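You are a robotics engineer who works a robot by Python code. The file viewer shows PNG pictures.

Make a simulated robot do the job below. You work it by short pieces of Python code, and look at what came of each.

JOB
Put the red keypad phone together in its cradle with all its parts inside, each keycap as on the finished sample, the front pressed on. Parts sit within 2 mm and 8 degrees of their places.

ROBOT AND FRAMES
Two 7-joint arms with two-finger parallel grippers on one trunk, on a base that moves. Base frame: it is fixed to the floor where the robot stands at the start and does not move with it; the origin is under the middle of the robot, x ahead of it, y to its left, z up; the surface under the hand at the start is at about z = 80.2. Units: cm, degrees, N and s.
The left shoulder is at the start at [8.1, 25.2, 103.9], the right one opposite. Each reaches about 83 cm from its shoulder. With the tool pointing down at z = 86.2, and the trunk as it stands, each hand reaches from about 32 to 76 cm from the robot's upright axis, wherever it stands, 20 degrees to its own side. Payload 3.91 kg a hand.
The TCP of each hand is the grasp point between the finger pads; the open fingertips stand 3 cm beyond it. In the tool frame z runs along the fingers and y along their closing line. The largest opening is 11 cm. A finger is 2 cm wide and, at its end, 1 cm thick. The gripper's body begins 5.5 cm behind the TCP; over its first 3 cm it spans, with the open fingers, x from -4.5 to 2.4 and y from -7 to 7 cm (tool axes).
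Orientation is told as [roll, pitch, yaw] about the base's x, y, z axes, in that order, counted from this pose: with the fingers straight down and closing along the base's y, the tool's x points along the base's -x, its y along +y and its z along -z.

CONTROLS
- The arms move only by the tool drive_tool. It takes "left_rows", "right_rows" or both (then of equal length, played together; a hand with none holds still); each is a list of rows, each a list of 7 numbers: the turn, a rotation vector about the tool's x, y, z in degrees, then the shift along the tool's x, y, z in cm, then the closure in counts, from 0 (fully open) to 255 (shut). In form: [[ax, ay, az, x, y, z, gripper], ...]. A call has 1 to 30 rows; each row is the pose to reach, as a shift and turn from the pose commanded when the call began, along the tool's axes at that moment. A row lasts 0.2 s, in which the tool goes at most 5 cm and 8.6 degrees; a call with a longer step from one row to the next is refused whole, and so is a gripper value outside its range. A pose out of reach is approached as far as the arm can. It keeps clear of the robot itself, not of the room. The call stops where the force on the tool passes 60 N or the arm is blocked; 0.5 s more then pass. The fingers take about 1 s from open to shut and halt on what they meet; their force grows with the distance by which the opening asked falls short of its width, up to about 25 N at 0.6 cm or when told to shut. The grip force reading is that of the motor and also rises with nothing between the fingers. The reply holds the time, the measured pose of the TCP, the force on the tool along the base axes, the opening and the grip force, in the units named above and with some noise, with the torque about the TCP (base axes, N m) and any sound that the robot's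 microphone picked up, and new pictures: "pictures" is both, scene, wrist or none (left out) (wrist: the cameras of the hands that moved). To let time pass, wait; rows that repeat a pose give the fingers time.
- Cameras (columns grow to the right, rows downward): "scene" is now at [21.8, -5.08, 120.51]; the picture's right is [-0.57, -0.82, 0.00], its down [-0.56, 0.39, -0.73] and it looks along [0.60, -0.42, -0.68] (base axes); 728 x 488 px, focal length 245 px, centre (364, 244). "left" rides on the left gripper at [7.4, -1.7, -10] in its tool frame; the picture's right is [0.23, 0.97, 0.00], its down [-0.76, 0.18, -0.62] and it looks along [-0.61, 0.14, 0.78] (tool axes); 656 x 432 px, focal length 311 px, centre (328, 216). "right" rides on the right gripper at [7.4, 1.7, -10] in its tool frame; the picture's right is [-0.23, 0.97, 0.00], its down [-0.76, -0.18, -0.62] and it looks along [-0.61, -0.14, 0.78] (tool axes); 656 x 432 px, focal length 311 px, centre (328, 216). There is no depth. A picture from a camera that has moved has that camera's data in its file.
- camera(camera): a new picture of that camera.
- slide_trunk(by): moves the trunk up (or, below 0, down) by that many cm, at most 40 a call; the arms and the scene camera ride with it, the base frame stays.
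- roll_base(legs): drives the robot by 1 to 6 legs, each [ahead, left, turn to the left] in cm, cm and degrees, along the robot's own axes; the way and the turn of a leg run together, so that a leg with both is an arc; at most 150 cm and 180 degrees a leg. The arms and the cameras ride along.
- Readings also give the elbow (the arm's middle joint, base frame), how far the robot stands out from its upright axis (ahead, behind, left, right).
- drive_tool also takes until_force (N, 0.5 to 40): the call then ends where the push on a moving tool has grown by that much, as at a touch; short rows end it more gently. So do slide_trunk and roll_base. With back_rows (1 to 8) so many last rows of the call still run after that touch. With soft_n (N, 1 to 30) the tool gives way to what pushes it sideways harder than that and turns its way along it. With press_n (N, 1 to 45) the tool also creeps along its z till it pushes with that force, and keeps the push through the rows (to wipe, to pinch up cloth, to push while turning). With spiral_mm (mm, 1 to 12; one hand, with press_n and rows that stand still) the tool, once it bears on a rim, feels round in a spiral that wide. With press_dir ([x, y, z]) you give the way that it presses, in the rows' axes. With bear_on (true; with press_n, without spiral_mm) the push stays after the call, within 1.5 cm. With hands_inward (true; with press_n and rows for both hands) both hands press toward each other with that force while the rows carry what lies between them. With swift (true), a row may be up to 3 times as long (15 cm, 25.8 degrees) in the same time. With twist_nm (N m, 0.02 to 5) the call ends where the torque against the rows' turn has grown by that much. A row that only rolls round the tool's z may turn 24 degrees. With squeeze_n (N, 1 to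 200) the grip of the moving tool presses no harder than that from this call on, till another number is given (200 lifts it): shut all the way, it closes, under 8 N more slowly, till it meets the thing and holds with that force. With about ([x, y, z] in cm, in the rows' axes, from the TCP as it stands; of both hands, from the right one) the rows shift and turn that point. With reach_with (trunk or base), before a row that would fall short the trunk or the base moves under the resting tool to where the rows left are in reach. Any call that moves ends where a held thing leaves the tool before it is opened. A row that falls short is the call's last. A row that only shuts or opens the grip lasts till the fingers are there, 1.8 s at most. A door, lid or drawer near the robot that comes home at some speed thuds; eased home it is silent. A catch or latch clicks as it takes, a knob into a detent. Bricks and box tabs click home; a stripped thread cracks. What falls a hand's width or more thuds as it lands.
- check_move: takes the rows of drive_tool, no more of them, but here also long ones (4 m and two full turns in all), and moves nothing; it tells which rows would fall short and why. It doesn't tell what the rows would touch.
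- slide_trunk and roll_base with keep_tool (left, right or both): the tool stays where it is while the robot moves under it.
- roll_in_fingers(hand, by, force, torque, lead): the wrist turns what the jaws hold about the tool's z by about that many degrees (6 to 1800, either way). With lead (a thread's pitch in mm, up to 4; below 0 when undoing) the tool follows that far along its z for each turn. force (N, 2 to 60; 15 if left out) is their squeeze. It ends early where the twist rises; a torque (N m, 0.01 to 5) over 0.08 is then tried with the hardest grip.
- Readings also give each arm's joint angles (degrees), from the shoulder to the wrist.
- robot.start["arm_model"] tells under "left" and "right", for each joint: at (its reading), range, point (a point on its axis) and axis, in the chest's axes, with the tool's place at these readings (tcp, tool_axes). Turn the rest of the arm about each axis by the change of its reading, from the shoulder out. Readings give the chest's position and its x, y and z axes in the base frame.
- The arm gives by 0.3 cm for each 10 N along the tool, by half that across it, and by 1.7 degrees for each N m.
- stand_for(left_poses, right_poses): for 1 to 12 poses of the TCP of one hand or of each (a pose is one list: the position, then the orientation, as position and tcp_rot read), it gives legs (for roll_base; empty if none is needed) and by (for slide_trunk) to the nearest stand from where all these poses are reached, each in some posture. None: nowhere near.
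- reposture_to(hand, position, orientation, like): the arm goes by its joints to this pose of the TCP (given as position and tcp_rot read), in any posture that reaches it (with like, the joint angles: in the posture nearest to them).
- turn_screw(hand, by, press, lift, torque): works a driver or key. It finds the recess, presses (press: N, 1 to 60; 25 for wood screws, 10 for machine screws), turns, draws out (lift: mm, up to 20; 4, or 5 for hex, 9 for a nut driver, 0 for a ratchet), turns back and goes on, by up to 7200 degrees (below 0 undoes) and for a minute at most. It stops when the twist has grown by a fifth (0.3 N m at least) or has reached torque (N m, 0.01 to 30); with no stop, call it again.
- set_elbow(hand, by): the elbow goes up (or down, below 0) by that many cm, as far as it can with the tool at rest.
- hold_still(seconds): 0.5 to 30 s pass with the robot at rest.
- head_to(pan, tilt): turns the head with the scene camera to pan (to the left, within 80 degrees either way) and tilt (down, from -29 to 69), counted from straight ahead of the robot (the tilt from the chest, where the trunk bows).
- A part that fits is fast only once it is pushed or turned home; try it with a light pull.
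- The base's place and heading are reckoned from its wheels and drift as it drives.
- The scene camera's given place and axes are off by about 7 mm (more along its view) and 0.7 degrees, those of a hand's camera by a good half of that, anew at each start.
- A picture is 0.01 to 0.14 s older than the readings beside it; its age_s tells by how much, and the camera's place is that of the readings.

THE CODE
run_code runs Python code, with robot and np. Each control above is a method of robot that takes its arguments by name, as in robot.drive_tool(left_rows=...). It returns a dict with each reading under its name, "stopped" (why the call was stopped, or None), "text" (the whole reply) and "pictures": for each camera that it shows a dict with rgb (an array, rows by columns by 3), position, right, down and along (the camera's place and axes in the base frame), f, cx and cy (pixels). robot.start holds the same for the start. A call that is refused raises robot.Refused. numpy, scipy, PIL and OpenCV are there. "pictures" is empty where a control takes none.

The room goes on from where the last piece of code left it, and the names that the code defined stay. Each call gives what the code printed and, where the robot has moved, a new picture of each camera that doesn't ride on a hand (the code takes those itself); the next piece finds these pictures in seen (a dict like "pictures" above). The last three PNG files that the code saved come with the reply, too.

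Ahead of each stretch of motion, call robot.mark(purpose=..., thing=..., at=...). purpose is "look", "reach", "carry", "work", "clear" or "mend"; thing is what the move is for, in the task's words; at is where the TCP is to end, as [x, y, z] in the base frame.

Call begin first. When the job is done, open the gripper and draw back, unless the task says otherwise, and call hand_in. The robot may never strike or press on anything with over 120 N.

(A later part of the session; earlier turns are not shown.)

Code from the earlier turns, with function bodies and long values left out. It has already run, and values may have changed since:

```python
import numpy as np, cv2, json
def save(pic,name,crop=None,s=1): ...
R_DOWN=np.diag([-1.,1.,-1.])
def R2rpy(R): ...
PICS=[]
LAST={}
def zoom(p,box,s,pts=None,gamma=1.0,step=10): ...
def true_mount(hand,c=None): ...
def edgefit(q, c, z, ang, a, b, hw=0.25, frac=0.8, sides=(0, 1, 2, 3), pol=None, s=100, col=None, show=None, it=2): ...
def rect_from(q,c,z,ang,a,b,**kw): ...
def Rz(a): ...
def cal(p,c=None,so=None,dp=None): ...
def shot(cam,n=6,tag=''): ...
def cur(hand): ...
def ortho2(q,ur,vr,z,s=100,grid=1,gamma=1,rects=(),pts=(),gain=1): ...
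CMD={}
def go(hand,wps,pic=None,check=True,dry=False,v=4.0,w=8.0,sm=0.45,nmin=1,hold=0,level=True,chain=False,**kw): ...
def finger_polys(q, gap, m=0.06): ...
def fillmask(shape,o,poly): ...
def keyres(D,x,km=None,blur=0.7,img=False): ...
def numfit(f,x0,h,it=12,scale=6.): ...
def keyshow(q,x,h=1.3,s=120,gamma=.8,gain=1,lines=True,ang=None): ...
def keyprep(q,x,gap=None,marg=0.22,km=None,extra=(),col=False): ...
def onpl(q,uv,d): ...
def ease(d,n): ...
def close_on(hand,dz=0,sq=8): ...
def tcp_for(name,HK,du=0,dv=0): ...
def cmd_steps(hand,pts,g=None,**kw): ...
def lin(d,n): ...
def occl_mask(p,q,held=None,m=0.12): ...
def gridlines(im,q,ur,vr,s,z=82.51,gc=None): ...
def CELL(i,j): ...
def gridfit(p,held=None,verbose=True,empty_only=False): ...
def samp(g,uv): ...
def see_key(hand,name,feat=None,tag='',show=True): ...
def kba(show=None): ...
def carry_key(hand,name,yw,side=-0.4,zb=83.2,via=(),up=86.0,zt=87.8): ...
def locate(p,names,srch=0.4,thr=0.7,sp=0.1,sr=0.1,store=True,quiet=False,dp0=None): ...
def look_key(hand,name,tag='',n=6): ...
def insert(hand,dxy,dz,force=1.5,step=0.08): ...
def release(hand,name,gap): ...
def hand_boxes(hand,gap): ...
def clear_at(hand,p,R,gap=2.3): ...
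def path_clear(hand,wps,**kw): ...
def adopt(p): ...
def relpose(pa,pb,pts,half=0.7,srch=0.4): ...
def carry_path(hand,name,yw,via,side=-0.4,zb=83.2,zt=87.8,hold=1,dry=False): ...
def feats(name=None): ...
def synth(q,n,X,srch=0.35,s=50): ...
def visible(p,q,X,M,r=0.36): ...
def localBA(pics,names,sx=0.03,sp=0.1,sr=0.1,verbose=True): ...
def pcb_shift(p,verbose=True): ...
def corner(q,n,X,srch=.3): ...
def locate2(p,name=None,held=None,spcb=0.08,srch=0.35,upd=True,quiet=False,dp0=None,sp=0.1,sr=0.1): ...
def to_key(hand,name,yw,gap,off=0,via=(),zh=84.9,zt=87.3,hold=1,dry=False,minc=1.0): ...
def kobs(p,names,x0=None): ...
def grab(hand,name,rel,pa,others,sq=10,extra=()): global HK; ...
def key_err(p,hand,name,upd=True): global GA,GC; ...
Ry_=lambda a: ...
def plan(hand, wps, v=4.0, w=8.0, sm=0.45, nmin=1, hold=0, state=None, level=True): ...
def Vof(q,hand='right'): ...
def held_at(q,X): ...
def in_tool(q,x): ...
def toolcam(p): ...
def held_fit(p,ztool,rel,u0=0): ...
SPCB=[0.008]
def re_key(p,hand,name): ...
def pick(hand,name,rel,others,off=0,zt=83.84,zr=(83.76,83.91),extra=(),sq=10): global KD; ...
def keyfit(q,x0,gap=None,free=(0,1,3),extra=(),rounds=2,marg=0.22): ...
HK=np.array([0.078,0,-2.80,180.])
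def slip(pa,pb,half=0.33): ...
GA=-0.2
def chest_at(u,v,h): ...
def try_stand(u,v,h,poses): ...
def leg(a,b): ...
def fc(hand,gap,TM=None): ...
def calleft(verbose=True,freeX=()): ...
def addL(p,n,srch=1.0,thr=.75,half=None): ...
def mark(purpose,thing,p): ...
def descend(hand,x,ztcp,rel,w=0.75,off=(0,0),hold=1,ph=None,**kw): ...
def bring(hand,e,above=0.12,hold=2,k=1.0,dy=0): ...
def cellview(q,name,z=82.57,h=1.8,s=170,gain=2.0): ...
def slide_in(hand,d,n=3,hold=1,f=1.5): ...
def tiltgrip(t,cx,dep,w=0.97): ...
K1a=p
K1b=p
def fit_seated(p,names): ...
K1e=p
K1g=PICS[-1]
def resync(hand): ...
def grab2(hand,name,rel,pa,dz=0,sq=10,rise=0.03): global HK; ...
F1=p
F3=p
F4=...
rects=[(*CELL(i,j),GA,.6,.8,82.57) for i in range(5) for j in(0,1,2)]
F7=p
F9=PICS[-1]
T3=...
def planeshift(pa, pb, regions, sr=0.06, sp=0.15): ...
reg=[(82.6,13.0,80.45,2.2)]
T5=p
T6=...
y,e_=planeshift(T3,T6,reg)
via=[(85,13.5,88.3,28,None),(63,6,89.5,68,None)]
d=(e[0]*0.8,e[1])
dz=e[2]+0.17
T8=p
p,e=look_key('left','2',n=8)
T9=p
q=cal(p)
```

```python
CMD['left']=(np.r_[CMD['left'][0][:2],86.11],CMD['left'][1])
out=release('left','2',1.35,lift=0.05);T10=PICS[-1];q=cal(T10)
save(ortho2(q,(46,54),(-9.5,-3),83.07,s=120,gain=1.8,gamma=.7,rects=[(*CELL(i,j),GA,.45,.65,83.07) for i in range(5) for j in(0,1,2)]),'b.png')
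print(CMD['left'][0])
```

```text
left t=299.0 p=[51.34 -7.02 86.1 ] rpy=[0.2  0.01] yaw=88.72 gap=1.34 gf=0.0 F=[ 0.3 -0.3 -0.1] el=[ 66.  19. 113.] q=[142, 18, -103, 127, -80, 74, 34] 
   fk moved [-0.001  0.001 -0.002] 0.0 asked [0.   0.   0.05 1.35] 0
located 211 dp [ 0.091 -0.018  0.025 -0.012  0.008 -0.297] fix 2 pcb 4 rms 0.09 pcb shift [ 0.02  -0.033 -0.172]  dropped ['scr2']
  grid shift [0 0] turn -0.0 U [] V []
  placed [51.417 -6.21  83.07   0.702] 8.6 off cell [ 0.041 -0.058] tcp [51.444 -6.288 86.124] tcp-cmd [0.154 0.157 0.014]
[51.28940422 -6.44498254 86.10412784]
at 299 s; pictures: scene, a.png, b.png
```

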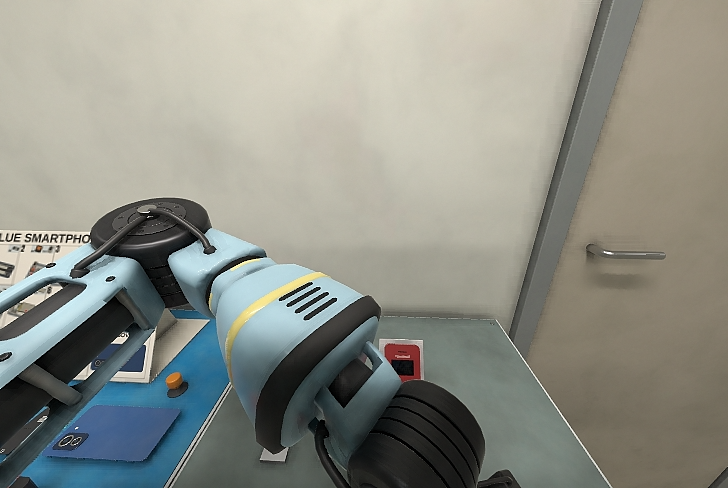

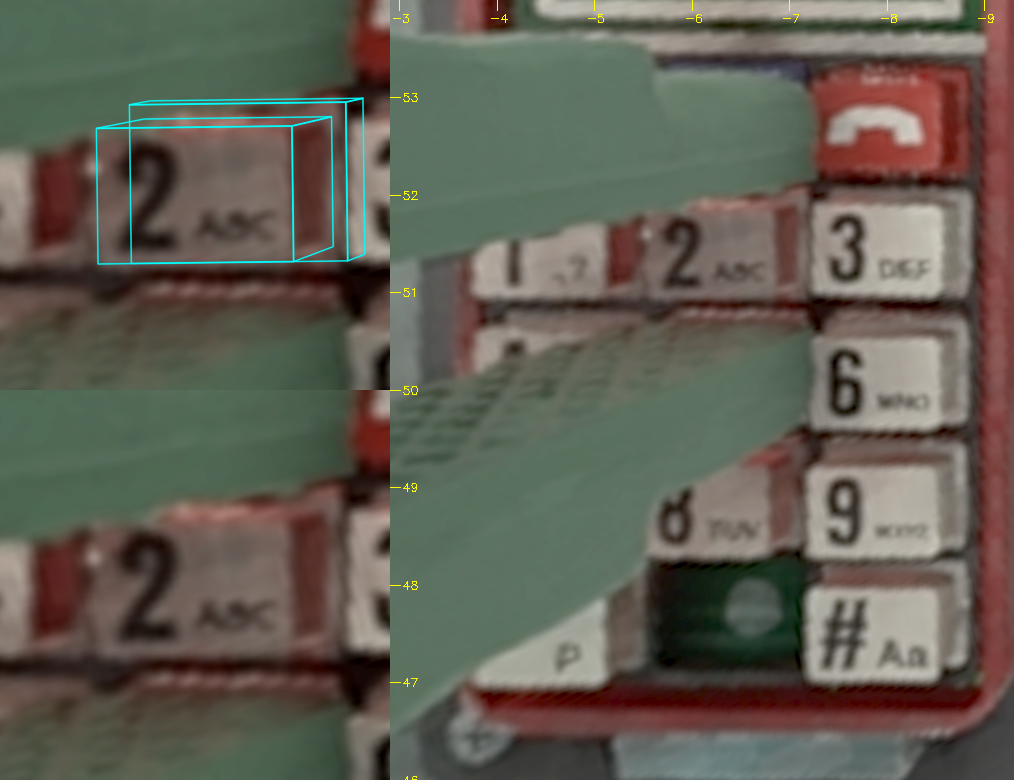

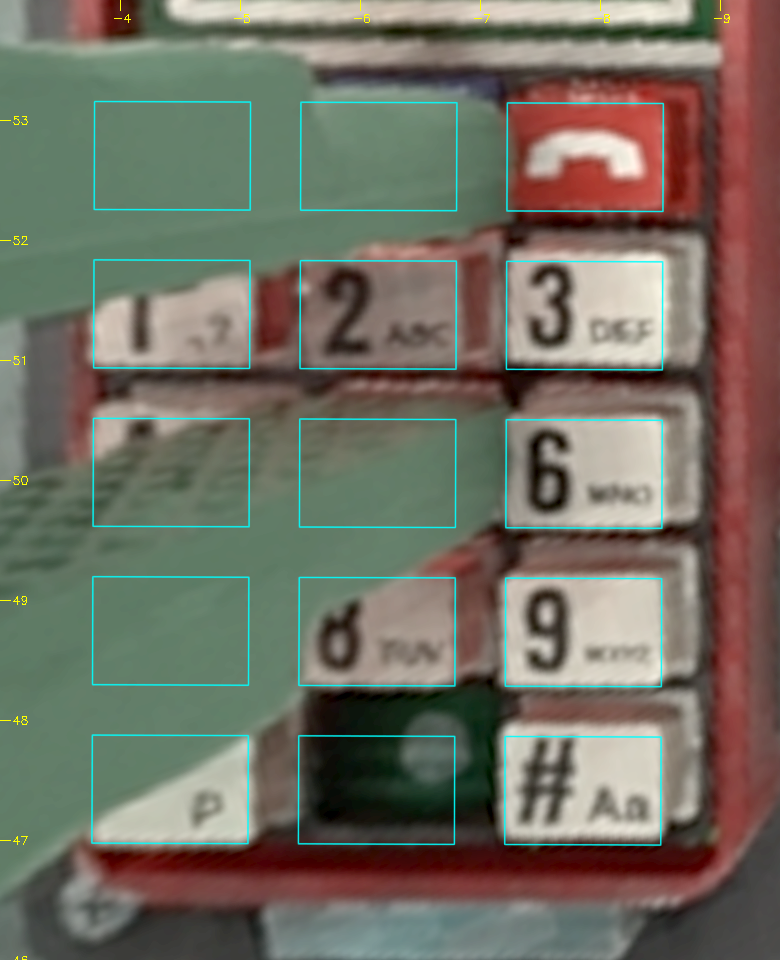

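```python
ims=[ortho2(cal(pp),(79,84.5),(10,16),80.55,s=110,gain=1.3,gamma=.8,grid=0.5) for pp in(F1,F3)]
ims2=[ortho2(cal(pp),(79,84.5),(10,16),80.55,s=110,gain=1.5,gamma=.8,grid=0.5) for pp in(T5,K1b)]
save(np.vstack([np.hstack(ims),np.hstack(ims2)]),'a.png')
ims=[ortho2(cal(pp),(53,59),(-9.3,-3),82.45,s=110,gain=1.3,gamma=.8,grid=0.5) for pp in(F7,T9)]
ims2=[ortho2(cal(pp),(53,59),(-9.3,-3),82.45,s=110,gain=1.3,gamma=.8,grid=0.5) for pp in(K1g,PICS[137])]
save(np.vstack([np.hstack(ims),np.hstack(ims2)]),'b.png')
save(zoom(K1b,(560,140,656,230),9,gamma=.7),'c.png')
```

```text
at 299 s; pictures: a.png, b.png, c.png
```

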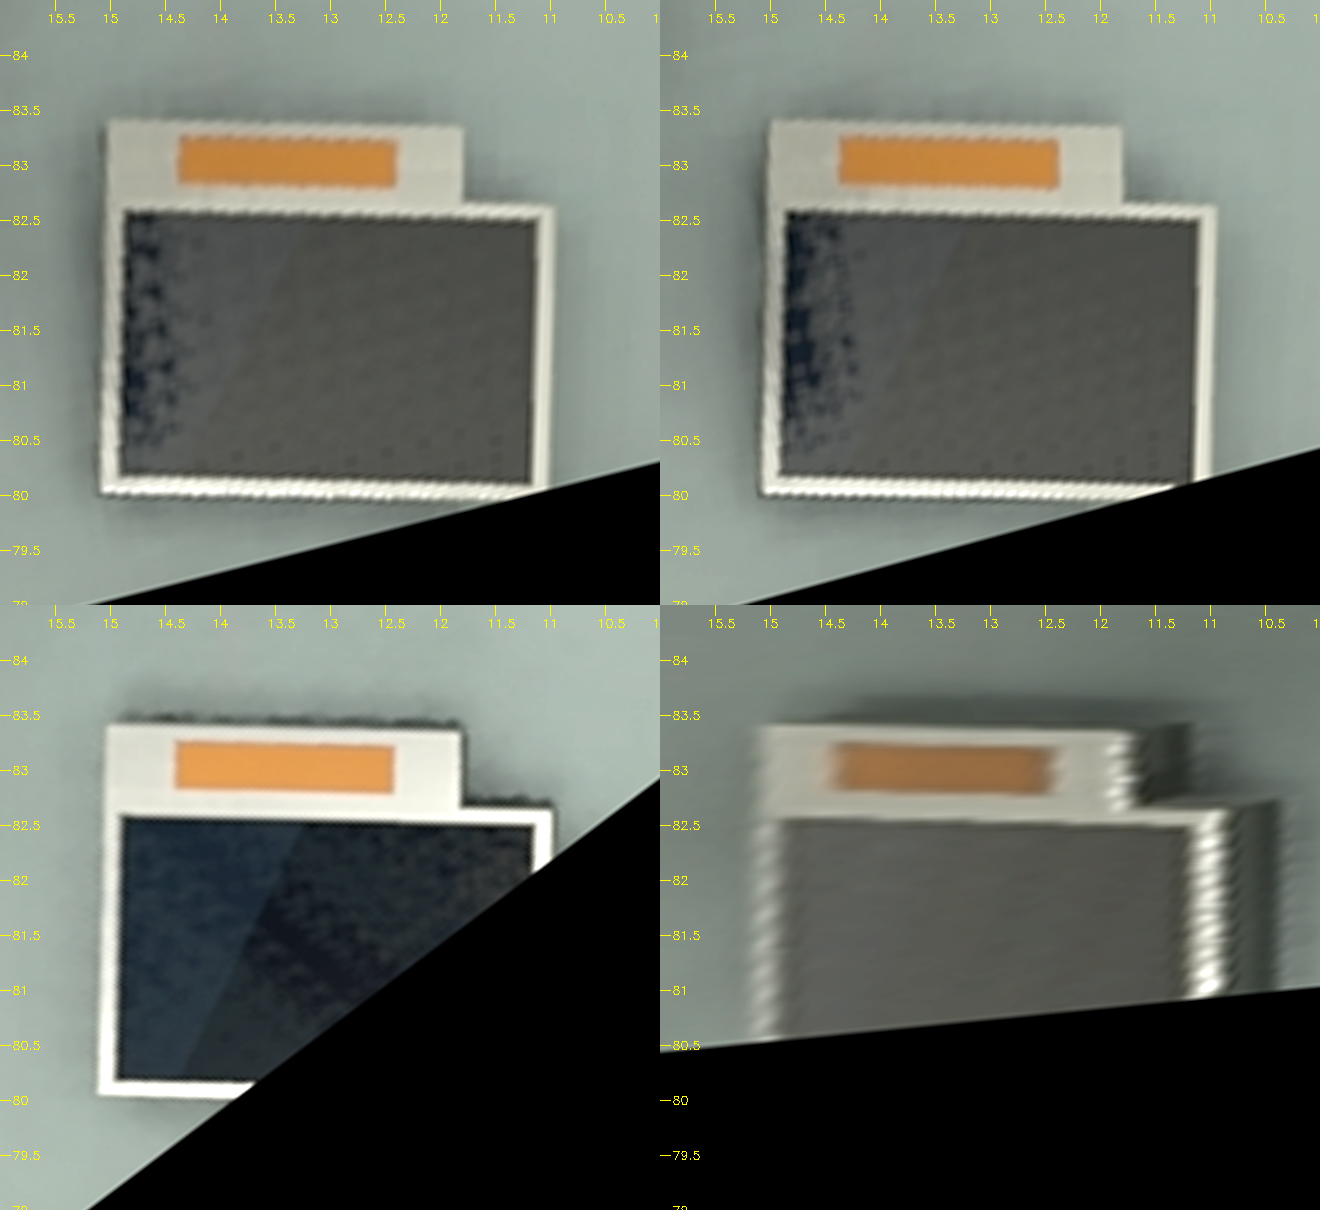

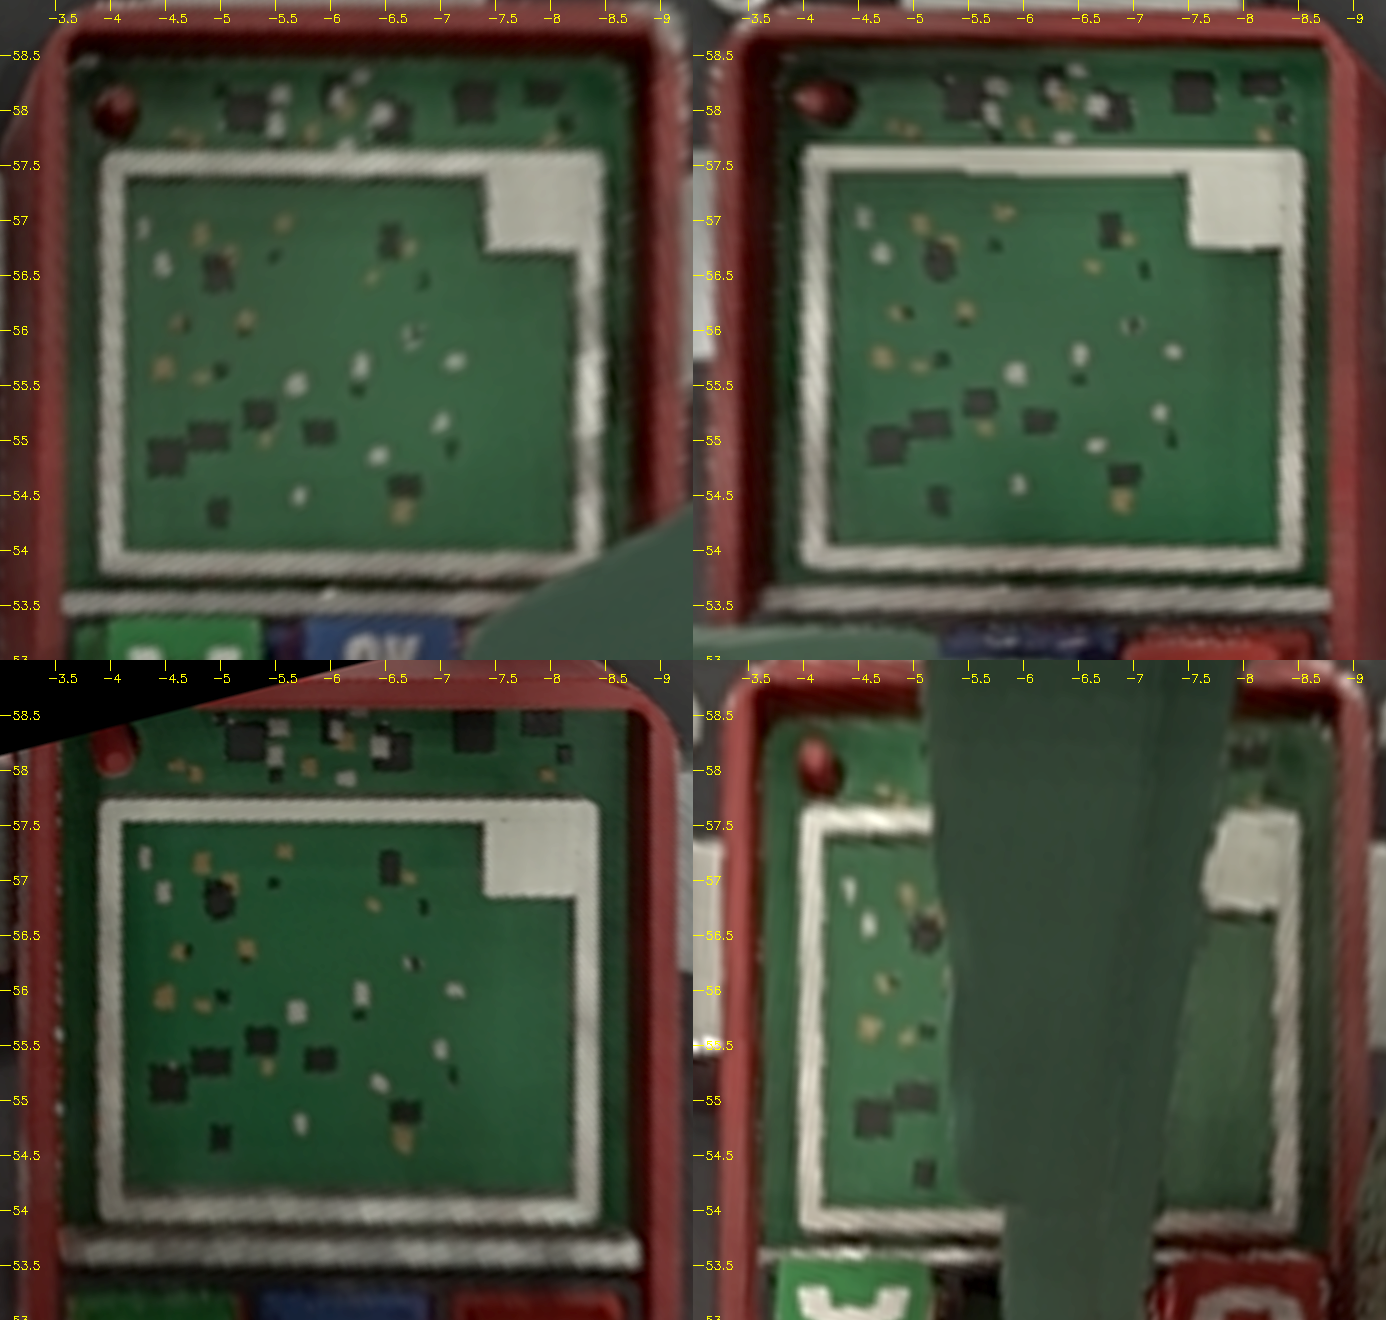

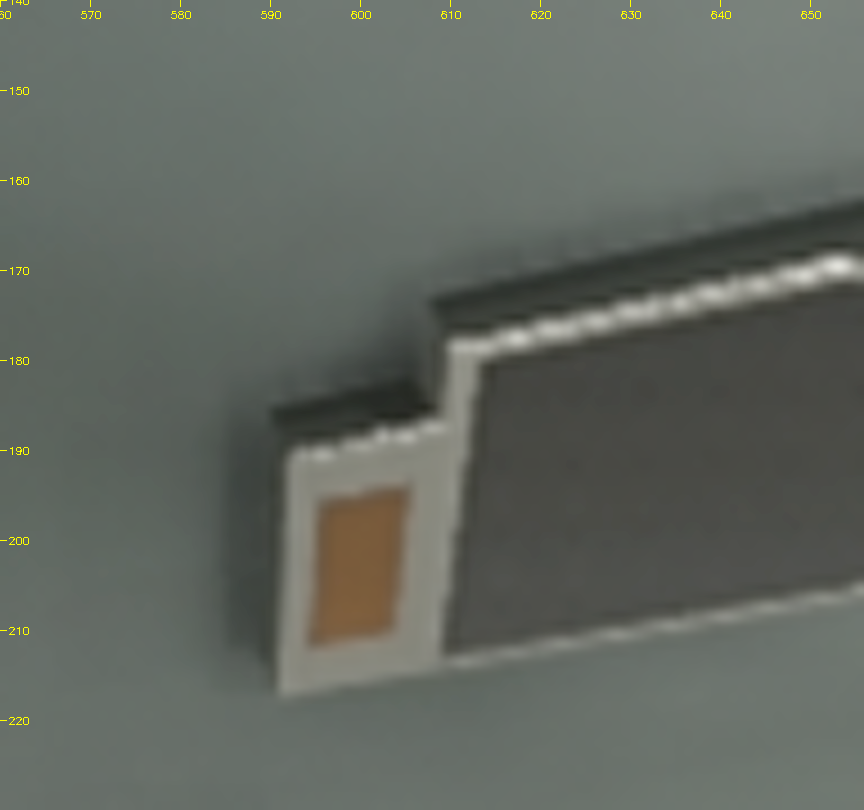

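```python
for pp in(F1,F3,F4,T5,T6,K1a,K1b):
    q=cal(pp);print(pp['id'],q['position'].round(1))
    for z in(80.54,):
        sd=(0,1,2,3) if pp['id']<190 and pp['id']>160 else((0,2) if pp['id']>190 else(0,2,3))
        c,an,e=rect_from(q,(81.35,13.02),z,-1.2,1.22,1.87,hw=0.12,sides=sd,pol=1,frac=0.6 if len(sd)==4 else .3);print('  scr',c.round(3),round(an,2),e)
        c2,an2,e2=rect_from(q,(83.03,13.4),z,-1.2,0.21,1.0,hw=0.14,pol=-1,col=(1,0,-1));print('  org',c2.round(3),round(an2,2),e2)
        if len(sd)==4:
            print('  main',edgefit(q,c,z,an,1.35,2.02,hw=0.12,pol=-1,sides=(1,2,3),frac=.6))
            ct=c+(Rz(an)@[1.7,0.42,0])[:2];print('  tab',edgefit(q,ct,z,an,0.35,1.6,hw=0.12,pol=-1,sides=(0,2,3),frac=.6))
            ct=c+(Rz(an)@[0,-1.6,0])[:2];print('  notch',edgefit(q,ct,z,an,1.35,.3,hw=0.12,pol=-1,sides=(0,),frac=.8))
for pp in(F7,F9,T9,T10,K1g,K1e,PICS[42],PICS[43],PICS[52]):
    q=cal(pp);print(pp['id'],q['position'].round(1))
    for z in(82.43,):
        print('  in ',edgefit(q,(55.73,-6.22),z,-0.3,1.73,2.07,hw=0.16,pol=1,frac=.5))
        print('  out',edgefit(q,(55.73,-6.22),z,-0.3,1.93,2.27,hw=0.16,pol=-1,frac=.5))
```

```text
173 [77.5 16.5 96.2]
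  scr [81.342 13.011] -1.25 {0: (1.205, 0.0, 0.0), 1: (1.221, -0.06, 0.002), 2: (1.88, 0.0, 0.0), 3: (1.899, -0.29, 0.003)}
  org [83.024 13.384] -1.17 {0: (0.206, 0.09, 0.002), 1: (0.217, -0.0, 0.002), 2: (0.97, -2.49, 0.001), 3: (1.003, -1.25, 0.003)}
  main {1: (np.float64(1.356), np.float64(0.29), 0.001), 2: (np.float64(2.043), np.float64(-0.09), 0.002), 3: (np.float64(2.029), np.float64(-0.69), 0.001)}
  tab {0: (np.float64(0.333), np.float64(0.07), 0.002), 2: (np.float64(1.628), np.float64(0.33), 0.002), 3: (np.float64(1.605), np.float64(1.33), 0.001)}
  notch {0: (np.float64(1.336), np.float64(0.87), 0.003)}
177 [77.6 16.4 94.9]
  scr [81.339 12.998] -1.14 {0: (1.205, 0.0, 0.0), 1: (1.227, 0.19, 0.001), 2: (1.869, -0.19, 0.001), 3: (1.913, 0.1, 0.002)}
  org [83.022 13.365] -1.07 {0: (0.205, -0.0, 0.0), 1: (0.22, 0.26, 0.002), 2: (0.955, -1.66, 0.001), 3: (1.025, 1.25, 0.002)}
  main {1: (np.float64(1.355), np.float64(0.23), 0.001), 2: (np.float64(2.043), np.float64(-0.34), 0.003), 3: (np.float64(2.025), np.float64(-0.52), 0.001)}
  tab {0: (np.float64(0.336), np.float64(-0.0), 0.002), 2: (np.float64(1.626), np.float64(-0.33), 0.006), 3: (np.float64(1.59), np.float64(2.33), 0.002)}
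  notch {0: (np.float64(1.335), np.float64(-0.0), 0.0)}
179 [77.6 16.3 94.9]
  scr [81.234 12.987] -1.23 {0: (1.1, -0.0, 0.0), 1: (1.331, -0.0, 0.002), 2: (1.845, -0.29, 0.002), 3: (1.915, 0.0, 0.0)}
  org [82.911 13.345] -1.38 {0: (0.094, -0.35, 0.002), 1: (0.329, 0.0, 0.002), 2: (0.928, -0.83, 0.005), 3: (1.042, -1.25, 0.001)}
  main {1: (np.float64(1.353), np.float64(0.23), 0.003), 2: (np.float64(2.029), np.float64(-0.34), 0.002), 3: (np.float64(2.028), np.float64(-0.26), 0.001)}
  tab {0: (np.float64(0.329), np.float64(-0.15), 0.001), 2: (np.float64(1.613), np.float64(-1.66), 0.004), 3: (np.float64(1.607), np.float64(-1.66), 0.002)}
  notch {0: (np.float64(1.329), np.float64(-0.0), 0.002)}
202 [82.3  9.  94.8]
  scr [81.328 13.065] -1.2 {0: (1.197, -0.0, 0.002), 2: (1.915, 0.0, 0.0)}
  org [83.02  13.413] -1.47 {0: (0.202, -0.44, 0.002), 1: (0.223, -0.09, 0.002), 2: (1.0, -1.25, 0.002), 3: (0.974, 0.0, 0.002)}
204 [82.3  9.1 94.7]
  scr [81.346 13.048] -1.75 {0: (1.215, -0.75, 0.001), 2: (1.898, 0.19, 0.002)}
  org [83.036 13.41 ] -1.23 {0: (0.216, -0.17, 0.001), 1: (0.204, 0.09, 0.002), 2: (0.991, 1.66, 0.002), 3: (0.971, -0.42, 0.002)}
152 [86.2 -7.2 92.4]
  scr [81.316 13.039] -1.49 {0: (1.186, -0.87, 0.006), 2: (1.922, 0.38, 0.007), 3: (1.885, 1.14, 0.001)}
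  org [83.002 13.428] -1.07 {0: (0.183, 0.26, 0.005), 1: (0.241, -0.0, 0.007), 2: (0.99, 1.25, 0.002), 3: (0.936, -1.25, 0.008)}
153 [86.1 -7.4 91.1]
  scr [81.316 13.061] -0.55 {0: (1.185, 0.0, 0.005), 2: (1.939, 0.38, 0.01), 3: (1.859, 3.24, 0.005)}
  org [83.002 13.45 ] -0.99 {0: (0.18, 0.26, 0.005), 1: (0.239, 0.26, 0.005), 2: (1.019, -1.25, 0.005), 3: (0.921, -9.14, 0.005)}
185 [48.   1.4 97.2]
  in  {0: (np.float64(1.697), np.float64(0.2), 0.001), 1: (np.float64(1.748), np.float64(0.47), 0.001), 2: (np.float64(2.098), np.float64(0.16), 0.002), 3: (np.float64(2.054), np.float64(-0.16), 0.005)}
  out {0: (np.float64(1.9), np.float64(0.31), 0.004), 1: (np.float64(1.954), np.float64(-0.49), 0.006), 2: (np.float64(2.288), np.float64(-0.07), 0.002), 3: (np.float64(2.259), np.float64(0.07), 0.008)}
188 [47.9  1.5 97.2]
  in  {0: (np.float64(1.703), np.float64(0.13), 0.002), 1: (np.float64(1.741), np.float64(0.13), 0.001), 2: (np.float64(2.1), np.float64(-0.0), 0.0), 3: (np.float64(2.054), np.float64(-0.32), 0.002)}
  out {0: (np.float64(1.906), np.float64(0.31), 0.001), 1: (np.float64(1.944), np.float64(-0.25), 0.002), 2: (np.float64(2.29), np.float64(-0.0), 0.0), 3: (np.float64(2.261), np.float64(-0.07), 0.004)}
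210 [ 53.6 -13.9  97.1]
  in  {0: (np.float64(1.695), np.float64(-1.08), 0.011), 1: (np.float64(1.713), np.float64(0.34), 0.002), 2: (np.float64(2.024), np.float64(-0.08), 0.002), 3: (np.float64(2.12), np.float64(-0.0), 0.0)}
  out {0: (np.float64(1.925), np.float64(-0.06), 0.003), 1: (np.float64(1.909), np.float64(0.31), 0.001), 2: (np.float64(2.228), np.float64(0.14), 0.005), 3: (np.float64(2.311), np.float64(-0.07), 0.002)}
211 [ 53.6 -13.9  97.1]
  in  {0: (np.float64(1.707), np.float64(-1.69), 0.012), 1: (np.float64(1.707), np.float64(0.2), 0.001), 2: (np.float64(2.024), np.float64(-0.08), 0.002), 3: (np.float64(2.124), np.float64(0.08), 0.002)}
  out {0: (np.float64(1.933), np.float64(-0.25), 0.003), 1: (np.float64(1.902), np.float64(0.18), 0.001), 2: (np.float64(2.23), np.float64(0.07), 0.003), 3: (np.float64(2.314), np.float64(-0.07), 0.002)}
158 [63.3 -2.3 93.4]
  in  {0: (np.float64(1.797), np.float64(0.2), 0.001), 1: (np.float64(1.65), np.float64(-0.13), 0.003), 2: (np.float64(2.116), np.float64(0.81), 0.002), 3: (np.float64(2.031), np.float64(0.32), 0.002)}
  out {0: (np.float64(1.987), np.float64(0.18), 0.001), 1: (np.float64(1.849), np.float64(0.12), 0.001), 2: (np.float64(2.315), np.float64(0.07), 0.003), 3: (np.float64(2.232), np.float64(0.51), 0.001)}
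156 [63.3 -2.2 93.6]
  in  {0: (np.float64(1.783), np.float64(0.2), 0.001), 1: (np.float64(1.661), np.float64(0.07), 0.004), 2: (np.float64(2.105), np.float64(0.48), 0.001), 3: (np.float64(2.034), np.float64(0.16), 0.001)}
  out {0: (np.float64(1.97), np.float64(0.25), 0.001), 1: (np.float64(1.859), np.float64(-0.0), 0.002), 2: (np.float64(2.308), np.float64(0.07), 0.004), 3: (np.float64(2.234), np.float64(0.36), 0.001)}
42 [60.5 -8.  96.6]
  in  {0: (np.float64(1.57), np.float64(-0.0), 0.0), 1: (np.float64(1.659), np.float64(-3.78), 0.106), 2: (np.float64(2.029), np.float64(0.97), 0.011), 3: (np.float64(1.961), np.float64(0.16), 0.001)}
  out {0: (np.float64(1.77), np.float64(-0.0), 0.0), 1: (np.float64(1.803), np.float64(-0.8), 0.001), 2: (np.float64(2.194), np.float64(2.82), 0.055), 3: (np.float64(2.158), np.float64(0.22), 0.001)}
43 [60.5 -8.  96.7]
  in  {0: (np.float64(1.57), np.float64(-0.0), 0.0), 1: (np.float64(1.632), np.float64(1.08), 0.021), 2: (np.float64(2.023), np.float64(-5.01), 0.037), 3: (np.float64(1.952), np.float64(-0.0), 0.002)}
  out {0: (np.float64(1.77), np.float64(-0.0), 0.0), 1: (np.float64(1.836), np.float64(-0.92), 0.009), 2: (np.float64(2.269), np.float64(-3.98), 0.04), 3: (np.float64(2.148), np.float64(0.22), 0.001)}
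52 [61.  -7.4 99.4]
  in  {0: (np.float64(1.748), np.float64(-0.2), 0.001), 1: (np.float64(1.699), np.float64(-0.07), 0.004), 2: (np.float64(2.194), np.float64(0.4), 0.001), 3: (np.float64(1.955), np.float64(-0.16), 0.003)}
  out {0: (np.float64(1.937), np.float64(-0.18), 0.001), 1: (np.float64(1.903), np.float64(-0.18), 0.001), 2: (np.float64(2.387), np.float64(-0.51), 0.003), 3: (np.float64(2.15), np.float64(0.0), 0.0)}
at 299 s; pictures: none, as the robot has not moved
```

```python
DS=np.array([81.341,13.012,80.54,-1.2])   # screen centre, top z, heading
an=DS[3];tip=DS[:2]+(Rz(an)@[0.34-0.70,0,0])[:2];PD=tip-(Rz(an)@[3.02*np.sin(np.radians(6)),0,0])[:2];print(PD)
c=CMD['left'];CMD['left']=(c[0]+[0.1,0.0,0.05],c[1]);c=CMD['left'][0]
wd=[(c[0],c[1],87.4,None,None,1.6),(61,5,89,45,3.5,None,-2),(PD[0]-1.0,PD[1]-0.4,86.8,an,5.0,None,-6),(PD[0],PD[1]-0.1,84.7,an,5.0,1.5,-6)]
m=path_clear('left',wd);go('left',wd,chain=True,hold=1,dry=True);assert m>2
mark('reach','display',(PD[0],PD[1],83.38));r=go('left',wd,chain=True,hold=1)
shot('left',1,'x');p=shot('left',8,'display hover');D1=p
def dispfit(q,x,verbose=True):
    c,an,e=rect_from(q,x[:2],x[2],x[3],1.213,1.89,hw=0.3,pol=1,frac=0.6)
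    c,an,e=rect_from(q,c,x[2],an,1.213,1.89,hw=0.1,pol=1,frac=0.6)
    if verbose: print('  screen',c.round(3),round(an,2),e)
    return np.r_[c,x[2],an]
def dispoly(x,z=0):
    P=np.array([(-1.345,2.025),(2.02,2.025),(2.02,-1.175),(1.325,-1.175),(1.325,-2.025),(-1.345,-2.025)])
    return np.c_[P,np.full(6,z)]@Rz(x[3]).T+x[:3]
q=cal(p);x=dispfit(q,DS);print(q['tp'].round(3),R2rpy(q['R']).round(2),in_tool(q,x).round(3),LAST['r']['left_position'],p['raw'][0][2])
save(p,'b.png',s=1.5);save(ortho2(q,(78.5,84.5),(9,17),80.54,s=110,gain=1.3,gamma=.8,pts=dispoly(x)),'a.png')
```

```text
[80.66547223 13.02615029]
rows 17 min clearance 6.93 fing-sample at row 5 [10.6, 10.3, 9.2, 8.0, 7.2, 6.9, 7.2, 7.7, 8.5, 8.1, 8.2, 8.6, 9.5, 10.7, 11.5, 11.7, 11.7]
18 every row is in reach
left t=302.9 p=[80.98 11.74 84.57] rpy=[-0.06 -5.94] yaw=-2.19 gap=5.04 gf=0.1 F=[-0.1 -0.8  0.2] el=[ 64.  38. 108.] q=[136, 53, -107, 100, -89, 79, -116] 
  screen [81.199 13.116] -1.14 {0: (1.206, 0.12, 0.002), 1: (1.205, -0.0, 0.002), 2: (1.875, -0.29, 0.002), 3: (1.873, 0.29, 0.001)}
[80.624 13.065 84.569] [-0.06 -5.94 -1.07] [ 0.578  0.066 -4.028 -0.059] [79.15, -20.37, 84.83] 84.68118052499521
at 303 s; pictures: scene, b.png, a.png
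```

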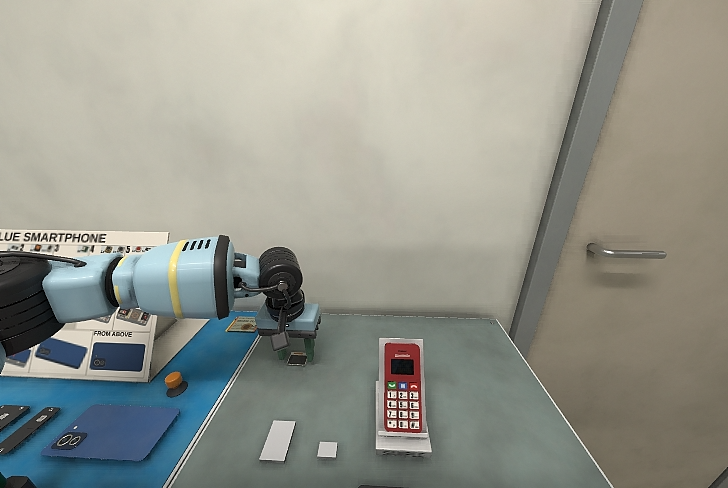

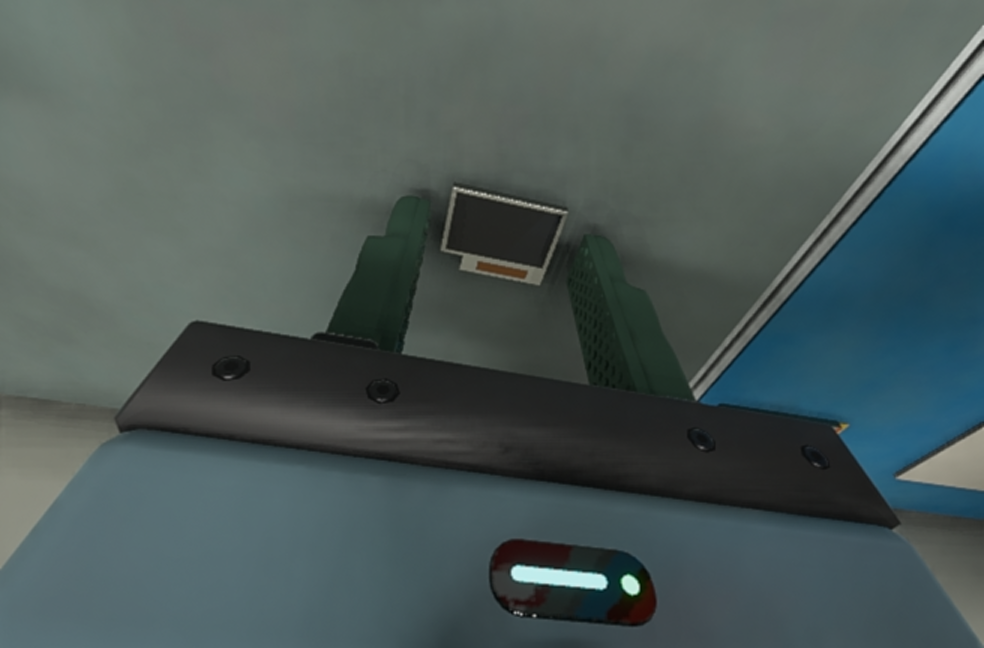

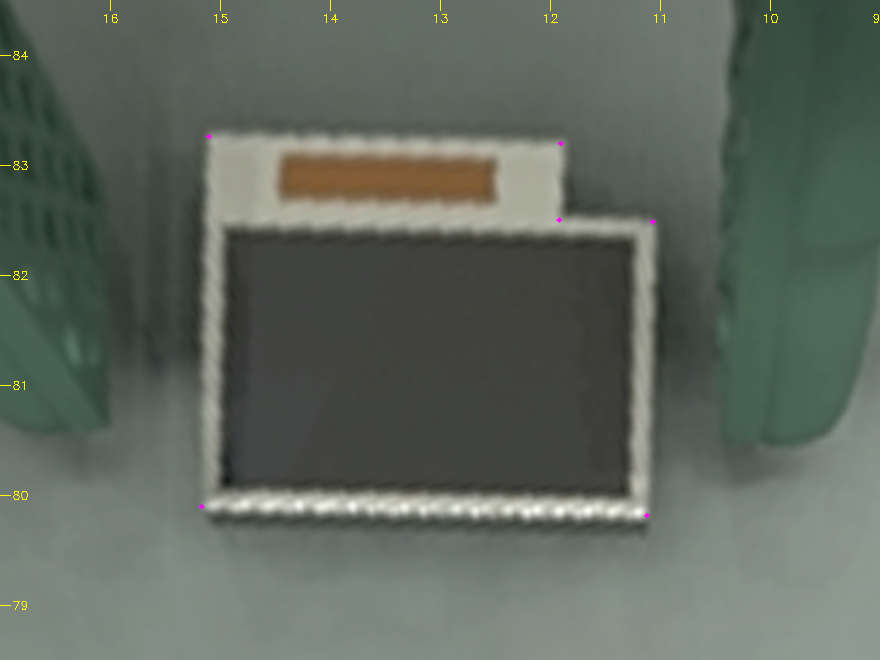

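```python
d=(-0.03,0.08);pts=[(*d,-0.45,0),(*d,-0.9,0),(*d,-1.12,0)]+[(*d,-1.12-0.07*i,0) for i in range(1,8)]
z0=cur('left')[0].copy();c0=CMD['left']
r=cmd_steps('left',pts,until_force=1.5);print(r['stopped'])
if r['stopped']: CMD['left']=(c0[0]+np.r_[d,cur('left')[0][2]-z0[2]],c0[1])
shot('left',1,'x');p=shot('left',8,'display low');D2=p
q=cal(p);x=dispfit(q,x);print(q['tp'].round(3),R2rpy(q['R']).round(2),in_tool(q,x).round(3),LAST['r']['left_position'],p['raw'][0][2])
save(p,'b.png',s=1.5);save(ortho2(q,(78.5,84.5),(9,17),80.54,s=110,gain=1.3,gamma=.8,pts=dispoly(x)),'a.png')
```

```text
left t=305.1 p=[80.96 11.81 83.19] rpy=[-0.09 -5.99] yaw=-2.36 gap=5.07 gf=0.2 F=[ 0.2 -0.3  0.5] el=[ 64.  38. 107.] q=[135, 54, -107, 100, -90, 78, -116] stopped in row 8 (left hand): the force on the tool changed by as much as was asked; the commanded pose now li
   fk moved [-0.028  0.069 -1.38 ] [-0.04 -0.04 -0.18] asked [-0.03  0.08 -1.61  0.  ]
stopped in row 8 (left hand): the force on the tool changed by as much as was asked; the commanded pose now lies on the row's line, as far along as the tool got
  screen [81.187 13.027] -1.44 {0: (1.205, -0.18, 0.001), 1: (1.207, -0.0, 0.002), 2: (1.874, 0.1, 0.002), 3: (1.875, 0.0, 0.0)}
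[80.595 13.133 83.189] [-0.09 -5.99 -1.24] [ 0.595 -0.088 -2.649 -0.188] [79.32, -20.36, 83.34] 83.28765843076616
at 305 s; pictures: scene, b.png, a.png
```

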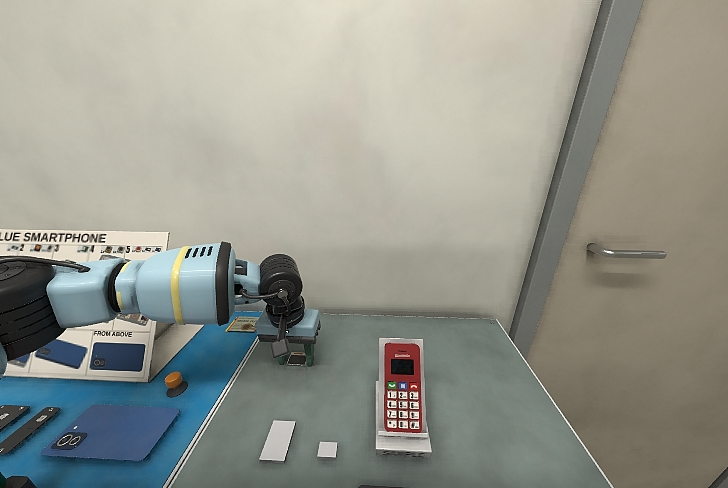

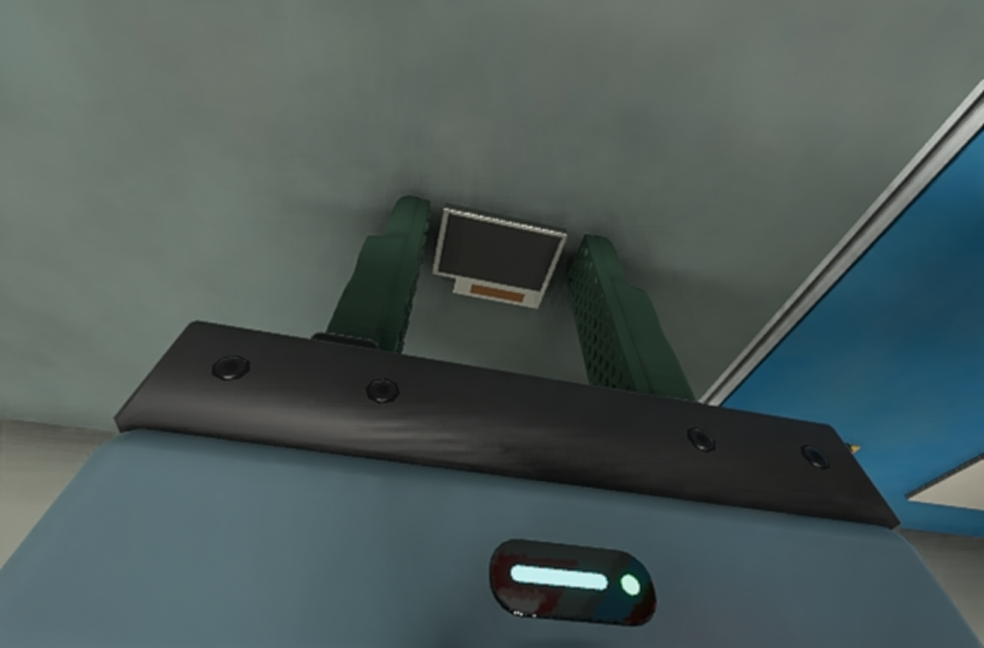

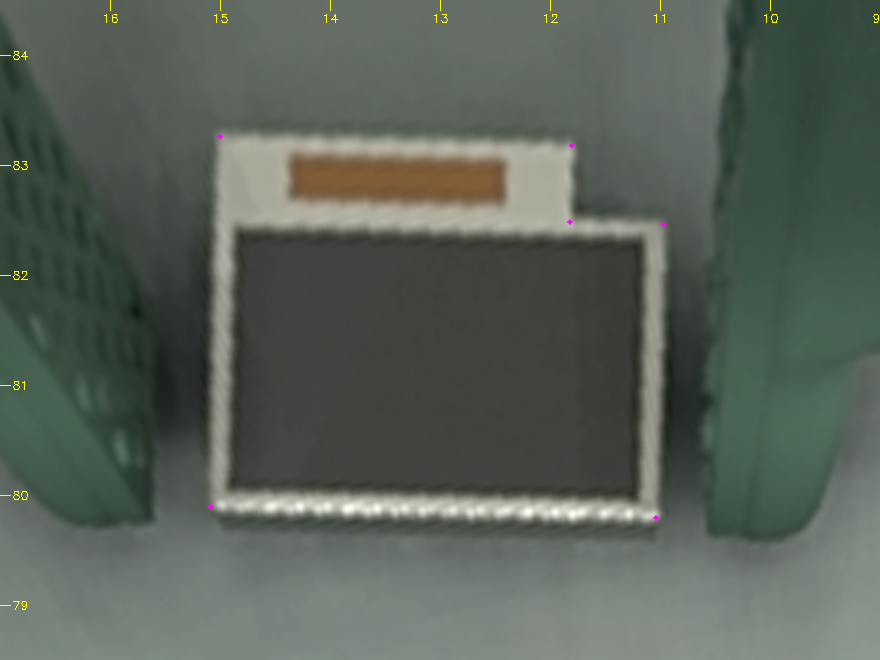

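```python
z0=cur('left')[0].copy()
r=close_on('left',0.06,9);CMD['left']=(CMD['left'][0]+[0,0,0.06],CMD['left'][1])
shot('left',1,'x');p=shot('left',8,'display held');D3=p
mv=cur('left')[0]-z0;zt_=80.54-(83.322+mv[2]);t=toolcam(p)
HD=dispfit(t,np.array([0.67,0,zt_,0.]));print(HD.round(3))
save(p,'b.png',s=1.5);save(ortho2(t,(-2,4),(-4,4),zt_,s=110,gain=1.3,gamma=.8,pts=dispoly(HD)),'a.png')
```

```text
left t=306.3 p=[80.97 11.88 83.19] rpy=[-0.11 -5.98] yaw=-2.26 gap=4.05 gf=7.7 F=[ 0.  -1.1  0.2] el=[ 64.  38. 107.] q=[135, 54, -107, 100, -90, 78, -116] 
   fk moved [ 0.016  0.071 -0.002]
  screen [0.692 0.01 ] -0.01 {0: (1.221, -0.06, 0.002), 1: (1.221, 0.0, 0.002), 2: (1.895, 0.29, 0.002), 3: (1.895, -0.0, 0.0)}
[ 0.692  0.01  -2.78  -0.014]
at 306 s; pictures: scene, b.png, a.png
```

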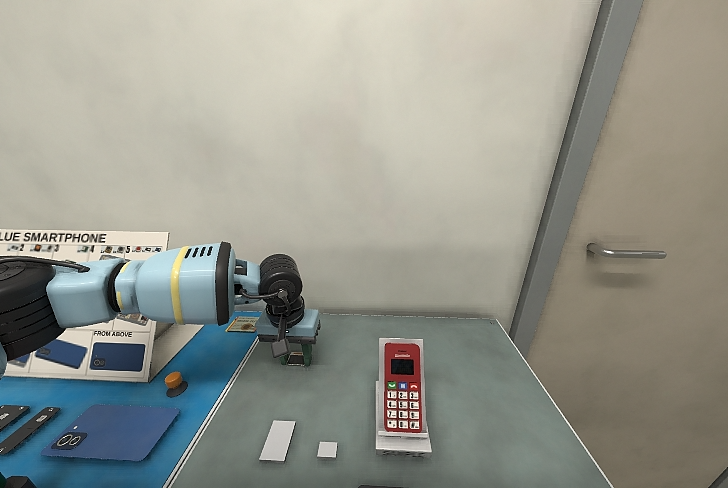

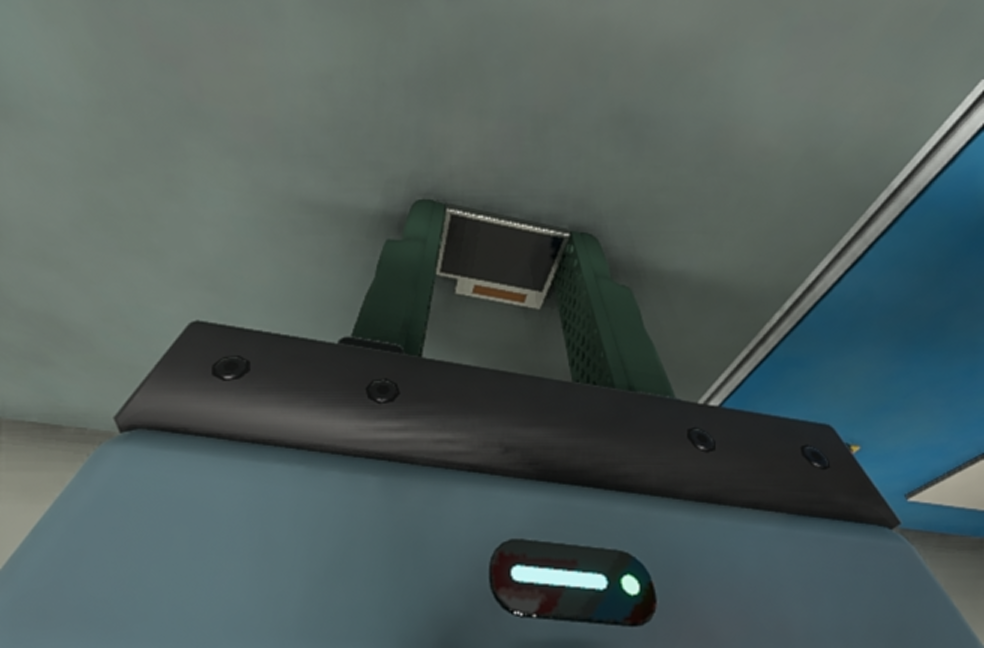

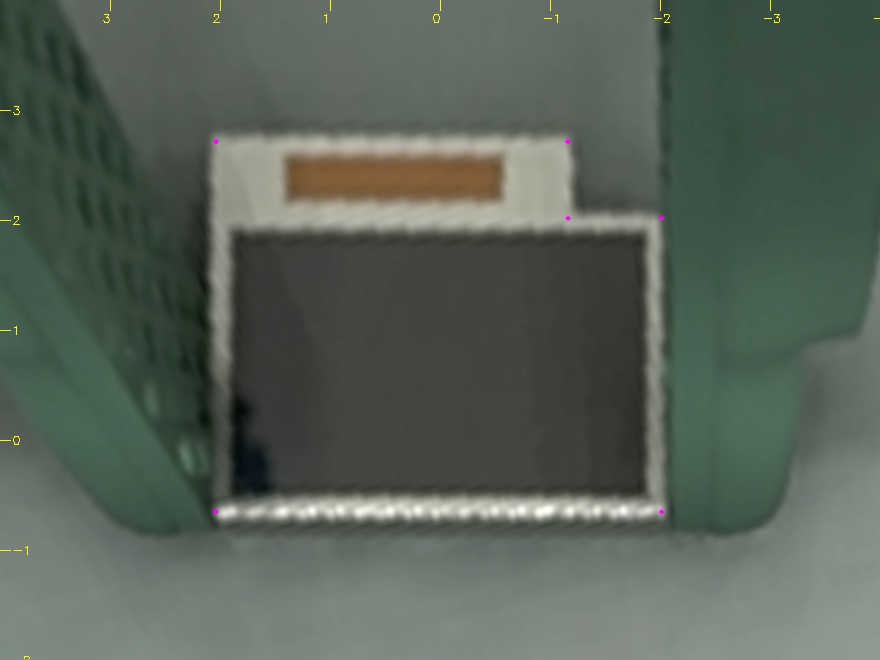

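```python
def toolcam2(p,tl):
    t,M=true_mount(p['cam']);B=R_DOWN@Ry_(tl);A=B@M
    return dict(rgb=p['rgb'],position=B@t,right=A[:,0],down=A[:,1],along=A[:,2],f=p['f'],cx=p['cx'],cy=p['cy'],tp=np.zeros(3),R=B,cam=p['cam'])
def disp_world(q,HD,z=0):
    B=R_DOWN@Ry_(-6);return dispoly(HD,z)@B@q['R'].T+q['tp']
c=CMD['left'][0];an=-0.25;PT_=np.array([55.02-0.2,-6.235-0.15])
wd=[(c[0],c[1],c[2]+1.3,None,None,1.6),(76,10.5,88,-1,None,None,-5),(62,0.5,88.5,an,None,None,-1),(PT_[0]+0.8,PT_[1]+0.8,87.9,an,None,None,0.5),(PT_[0],PT_[1],86.65,an,None,1.2,0.5)]
m=path_clear('left',wd);go('left',wd,chain=True,hold=1,dry=True);assert m>2
mark('carry','display',(55.02,-6.235,85.7));r=go('left',wd,chain=True,hold=1)
shot('left',1,'x');p=shot('left',8,'display over');D4=p
t=toolcam2(p,-6);HD2=dispfit(t,HD);print(HD2.round(3))
save(p,'b.png',s=1.5);save(ortho2(cal(p),(52,59.5),(-10,-2.5),82.39,s=110,gain=1.3,gamma=.8,pts=disp_world(cal(p),HD2)),'a.png')
```

```text
rows 13 min clearance 4.24 fing-sample at row 7 [11.8, 11.3, 10.1, 8.2, 6.4, 5.4, 5.1, 4.2, 5.4, 7.3, 8.5, 8.9, 9.0]
14 every row is in reach
left t=309.4 p=[54.84 -7.05 86.6 ] rpy=[-0.06  0.58] yaw=-1.55 gap=4.05 gf=7.5 F=[-0.7  0.3 -0.5] el=[ 67.  21. 111.] q=[138, 22, -100, 123, -80, 79, -63] 
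  screen [0.695 0.01 ] -0.01 {0: (1.218, 0.0, 0.0), 1: (1.219, -0.12, 0.001), 2: (1.894, 0.58, 0.002), 3: (1.896, -0.1, 0.002)}
[ 0.695  0.01  -2.78  -0.009]
at 309 s; pictures: scene, b.png, a.png
```

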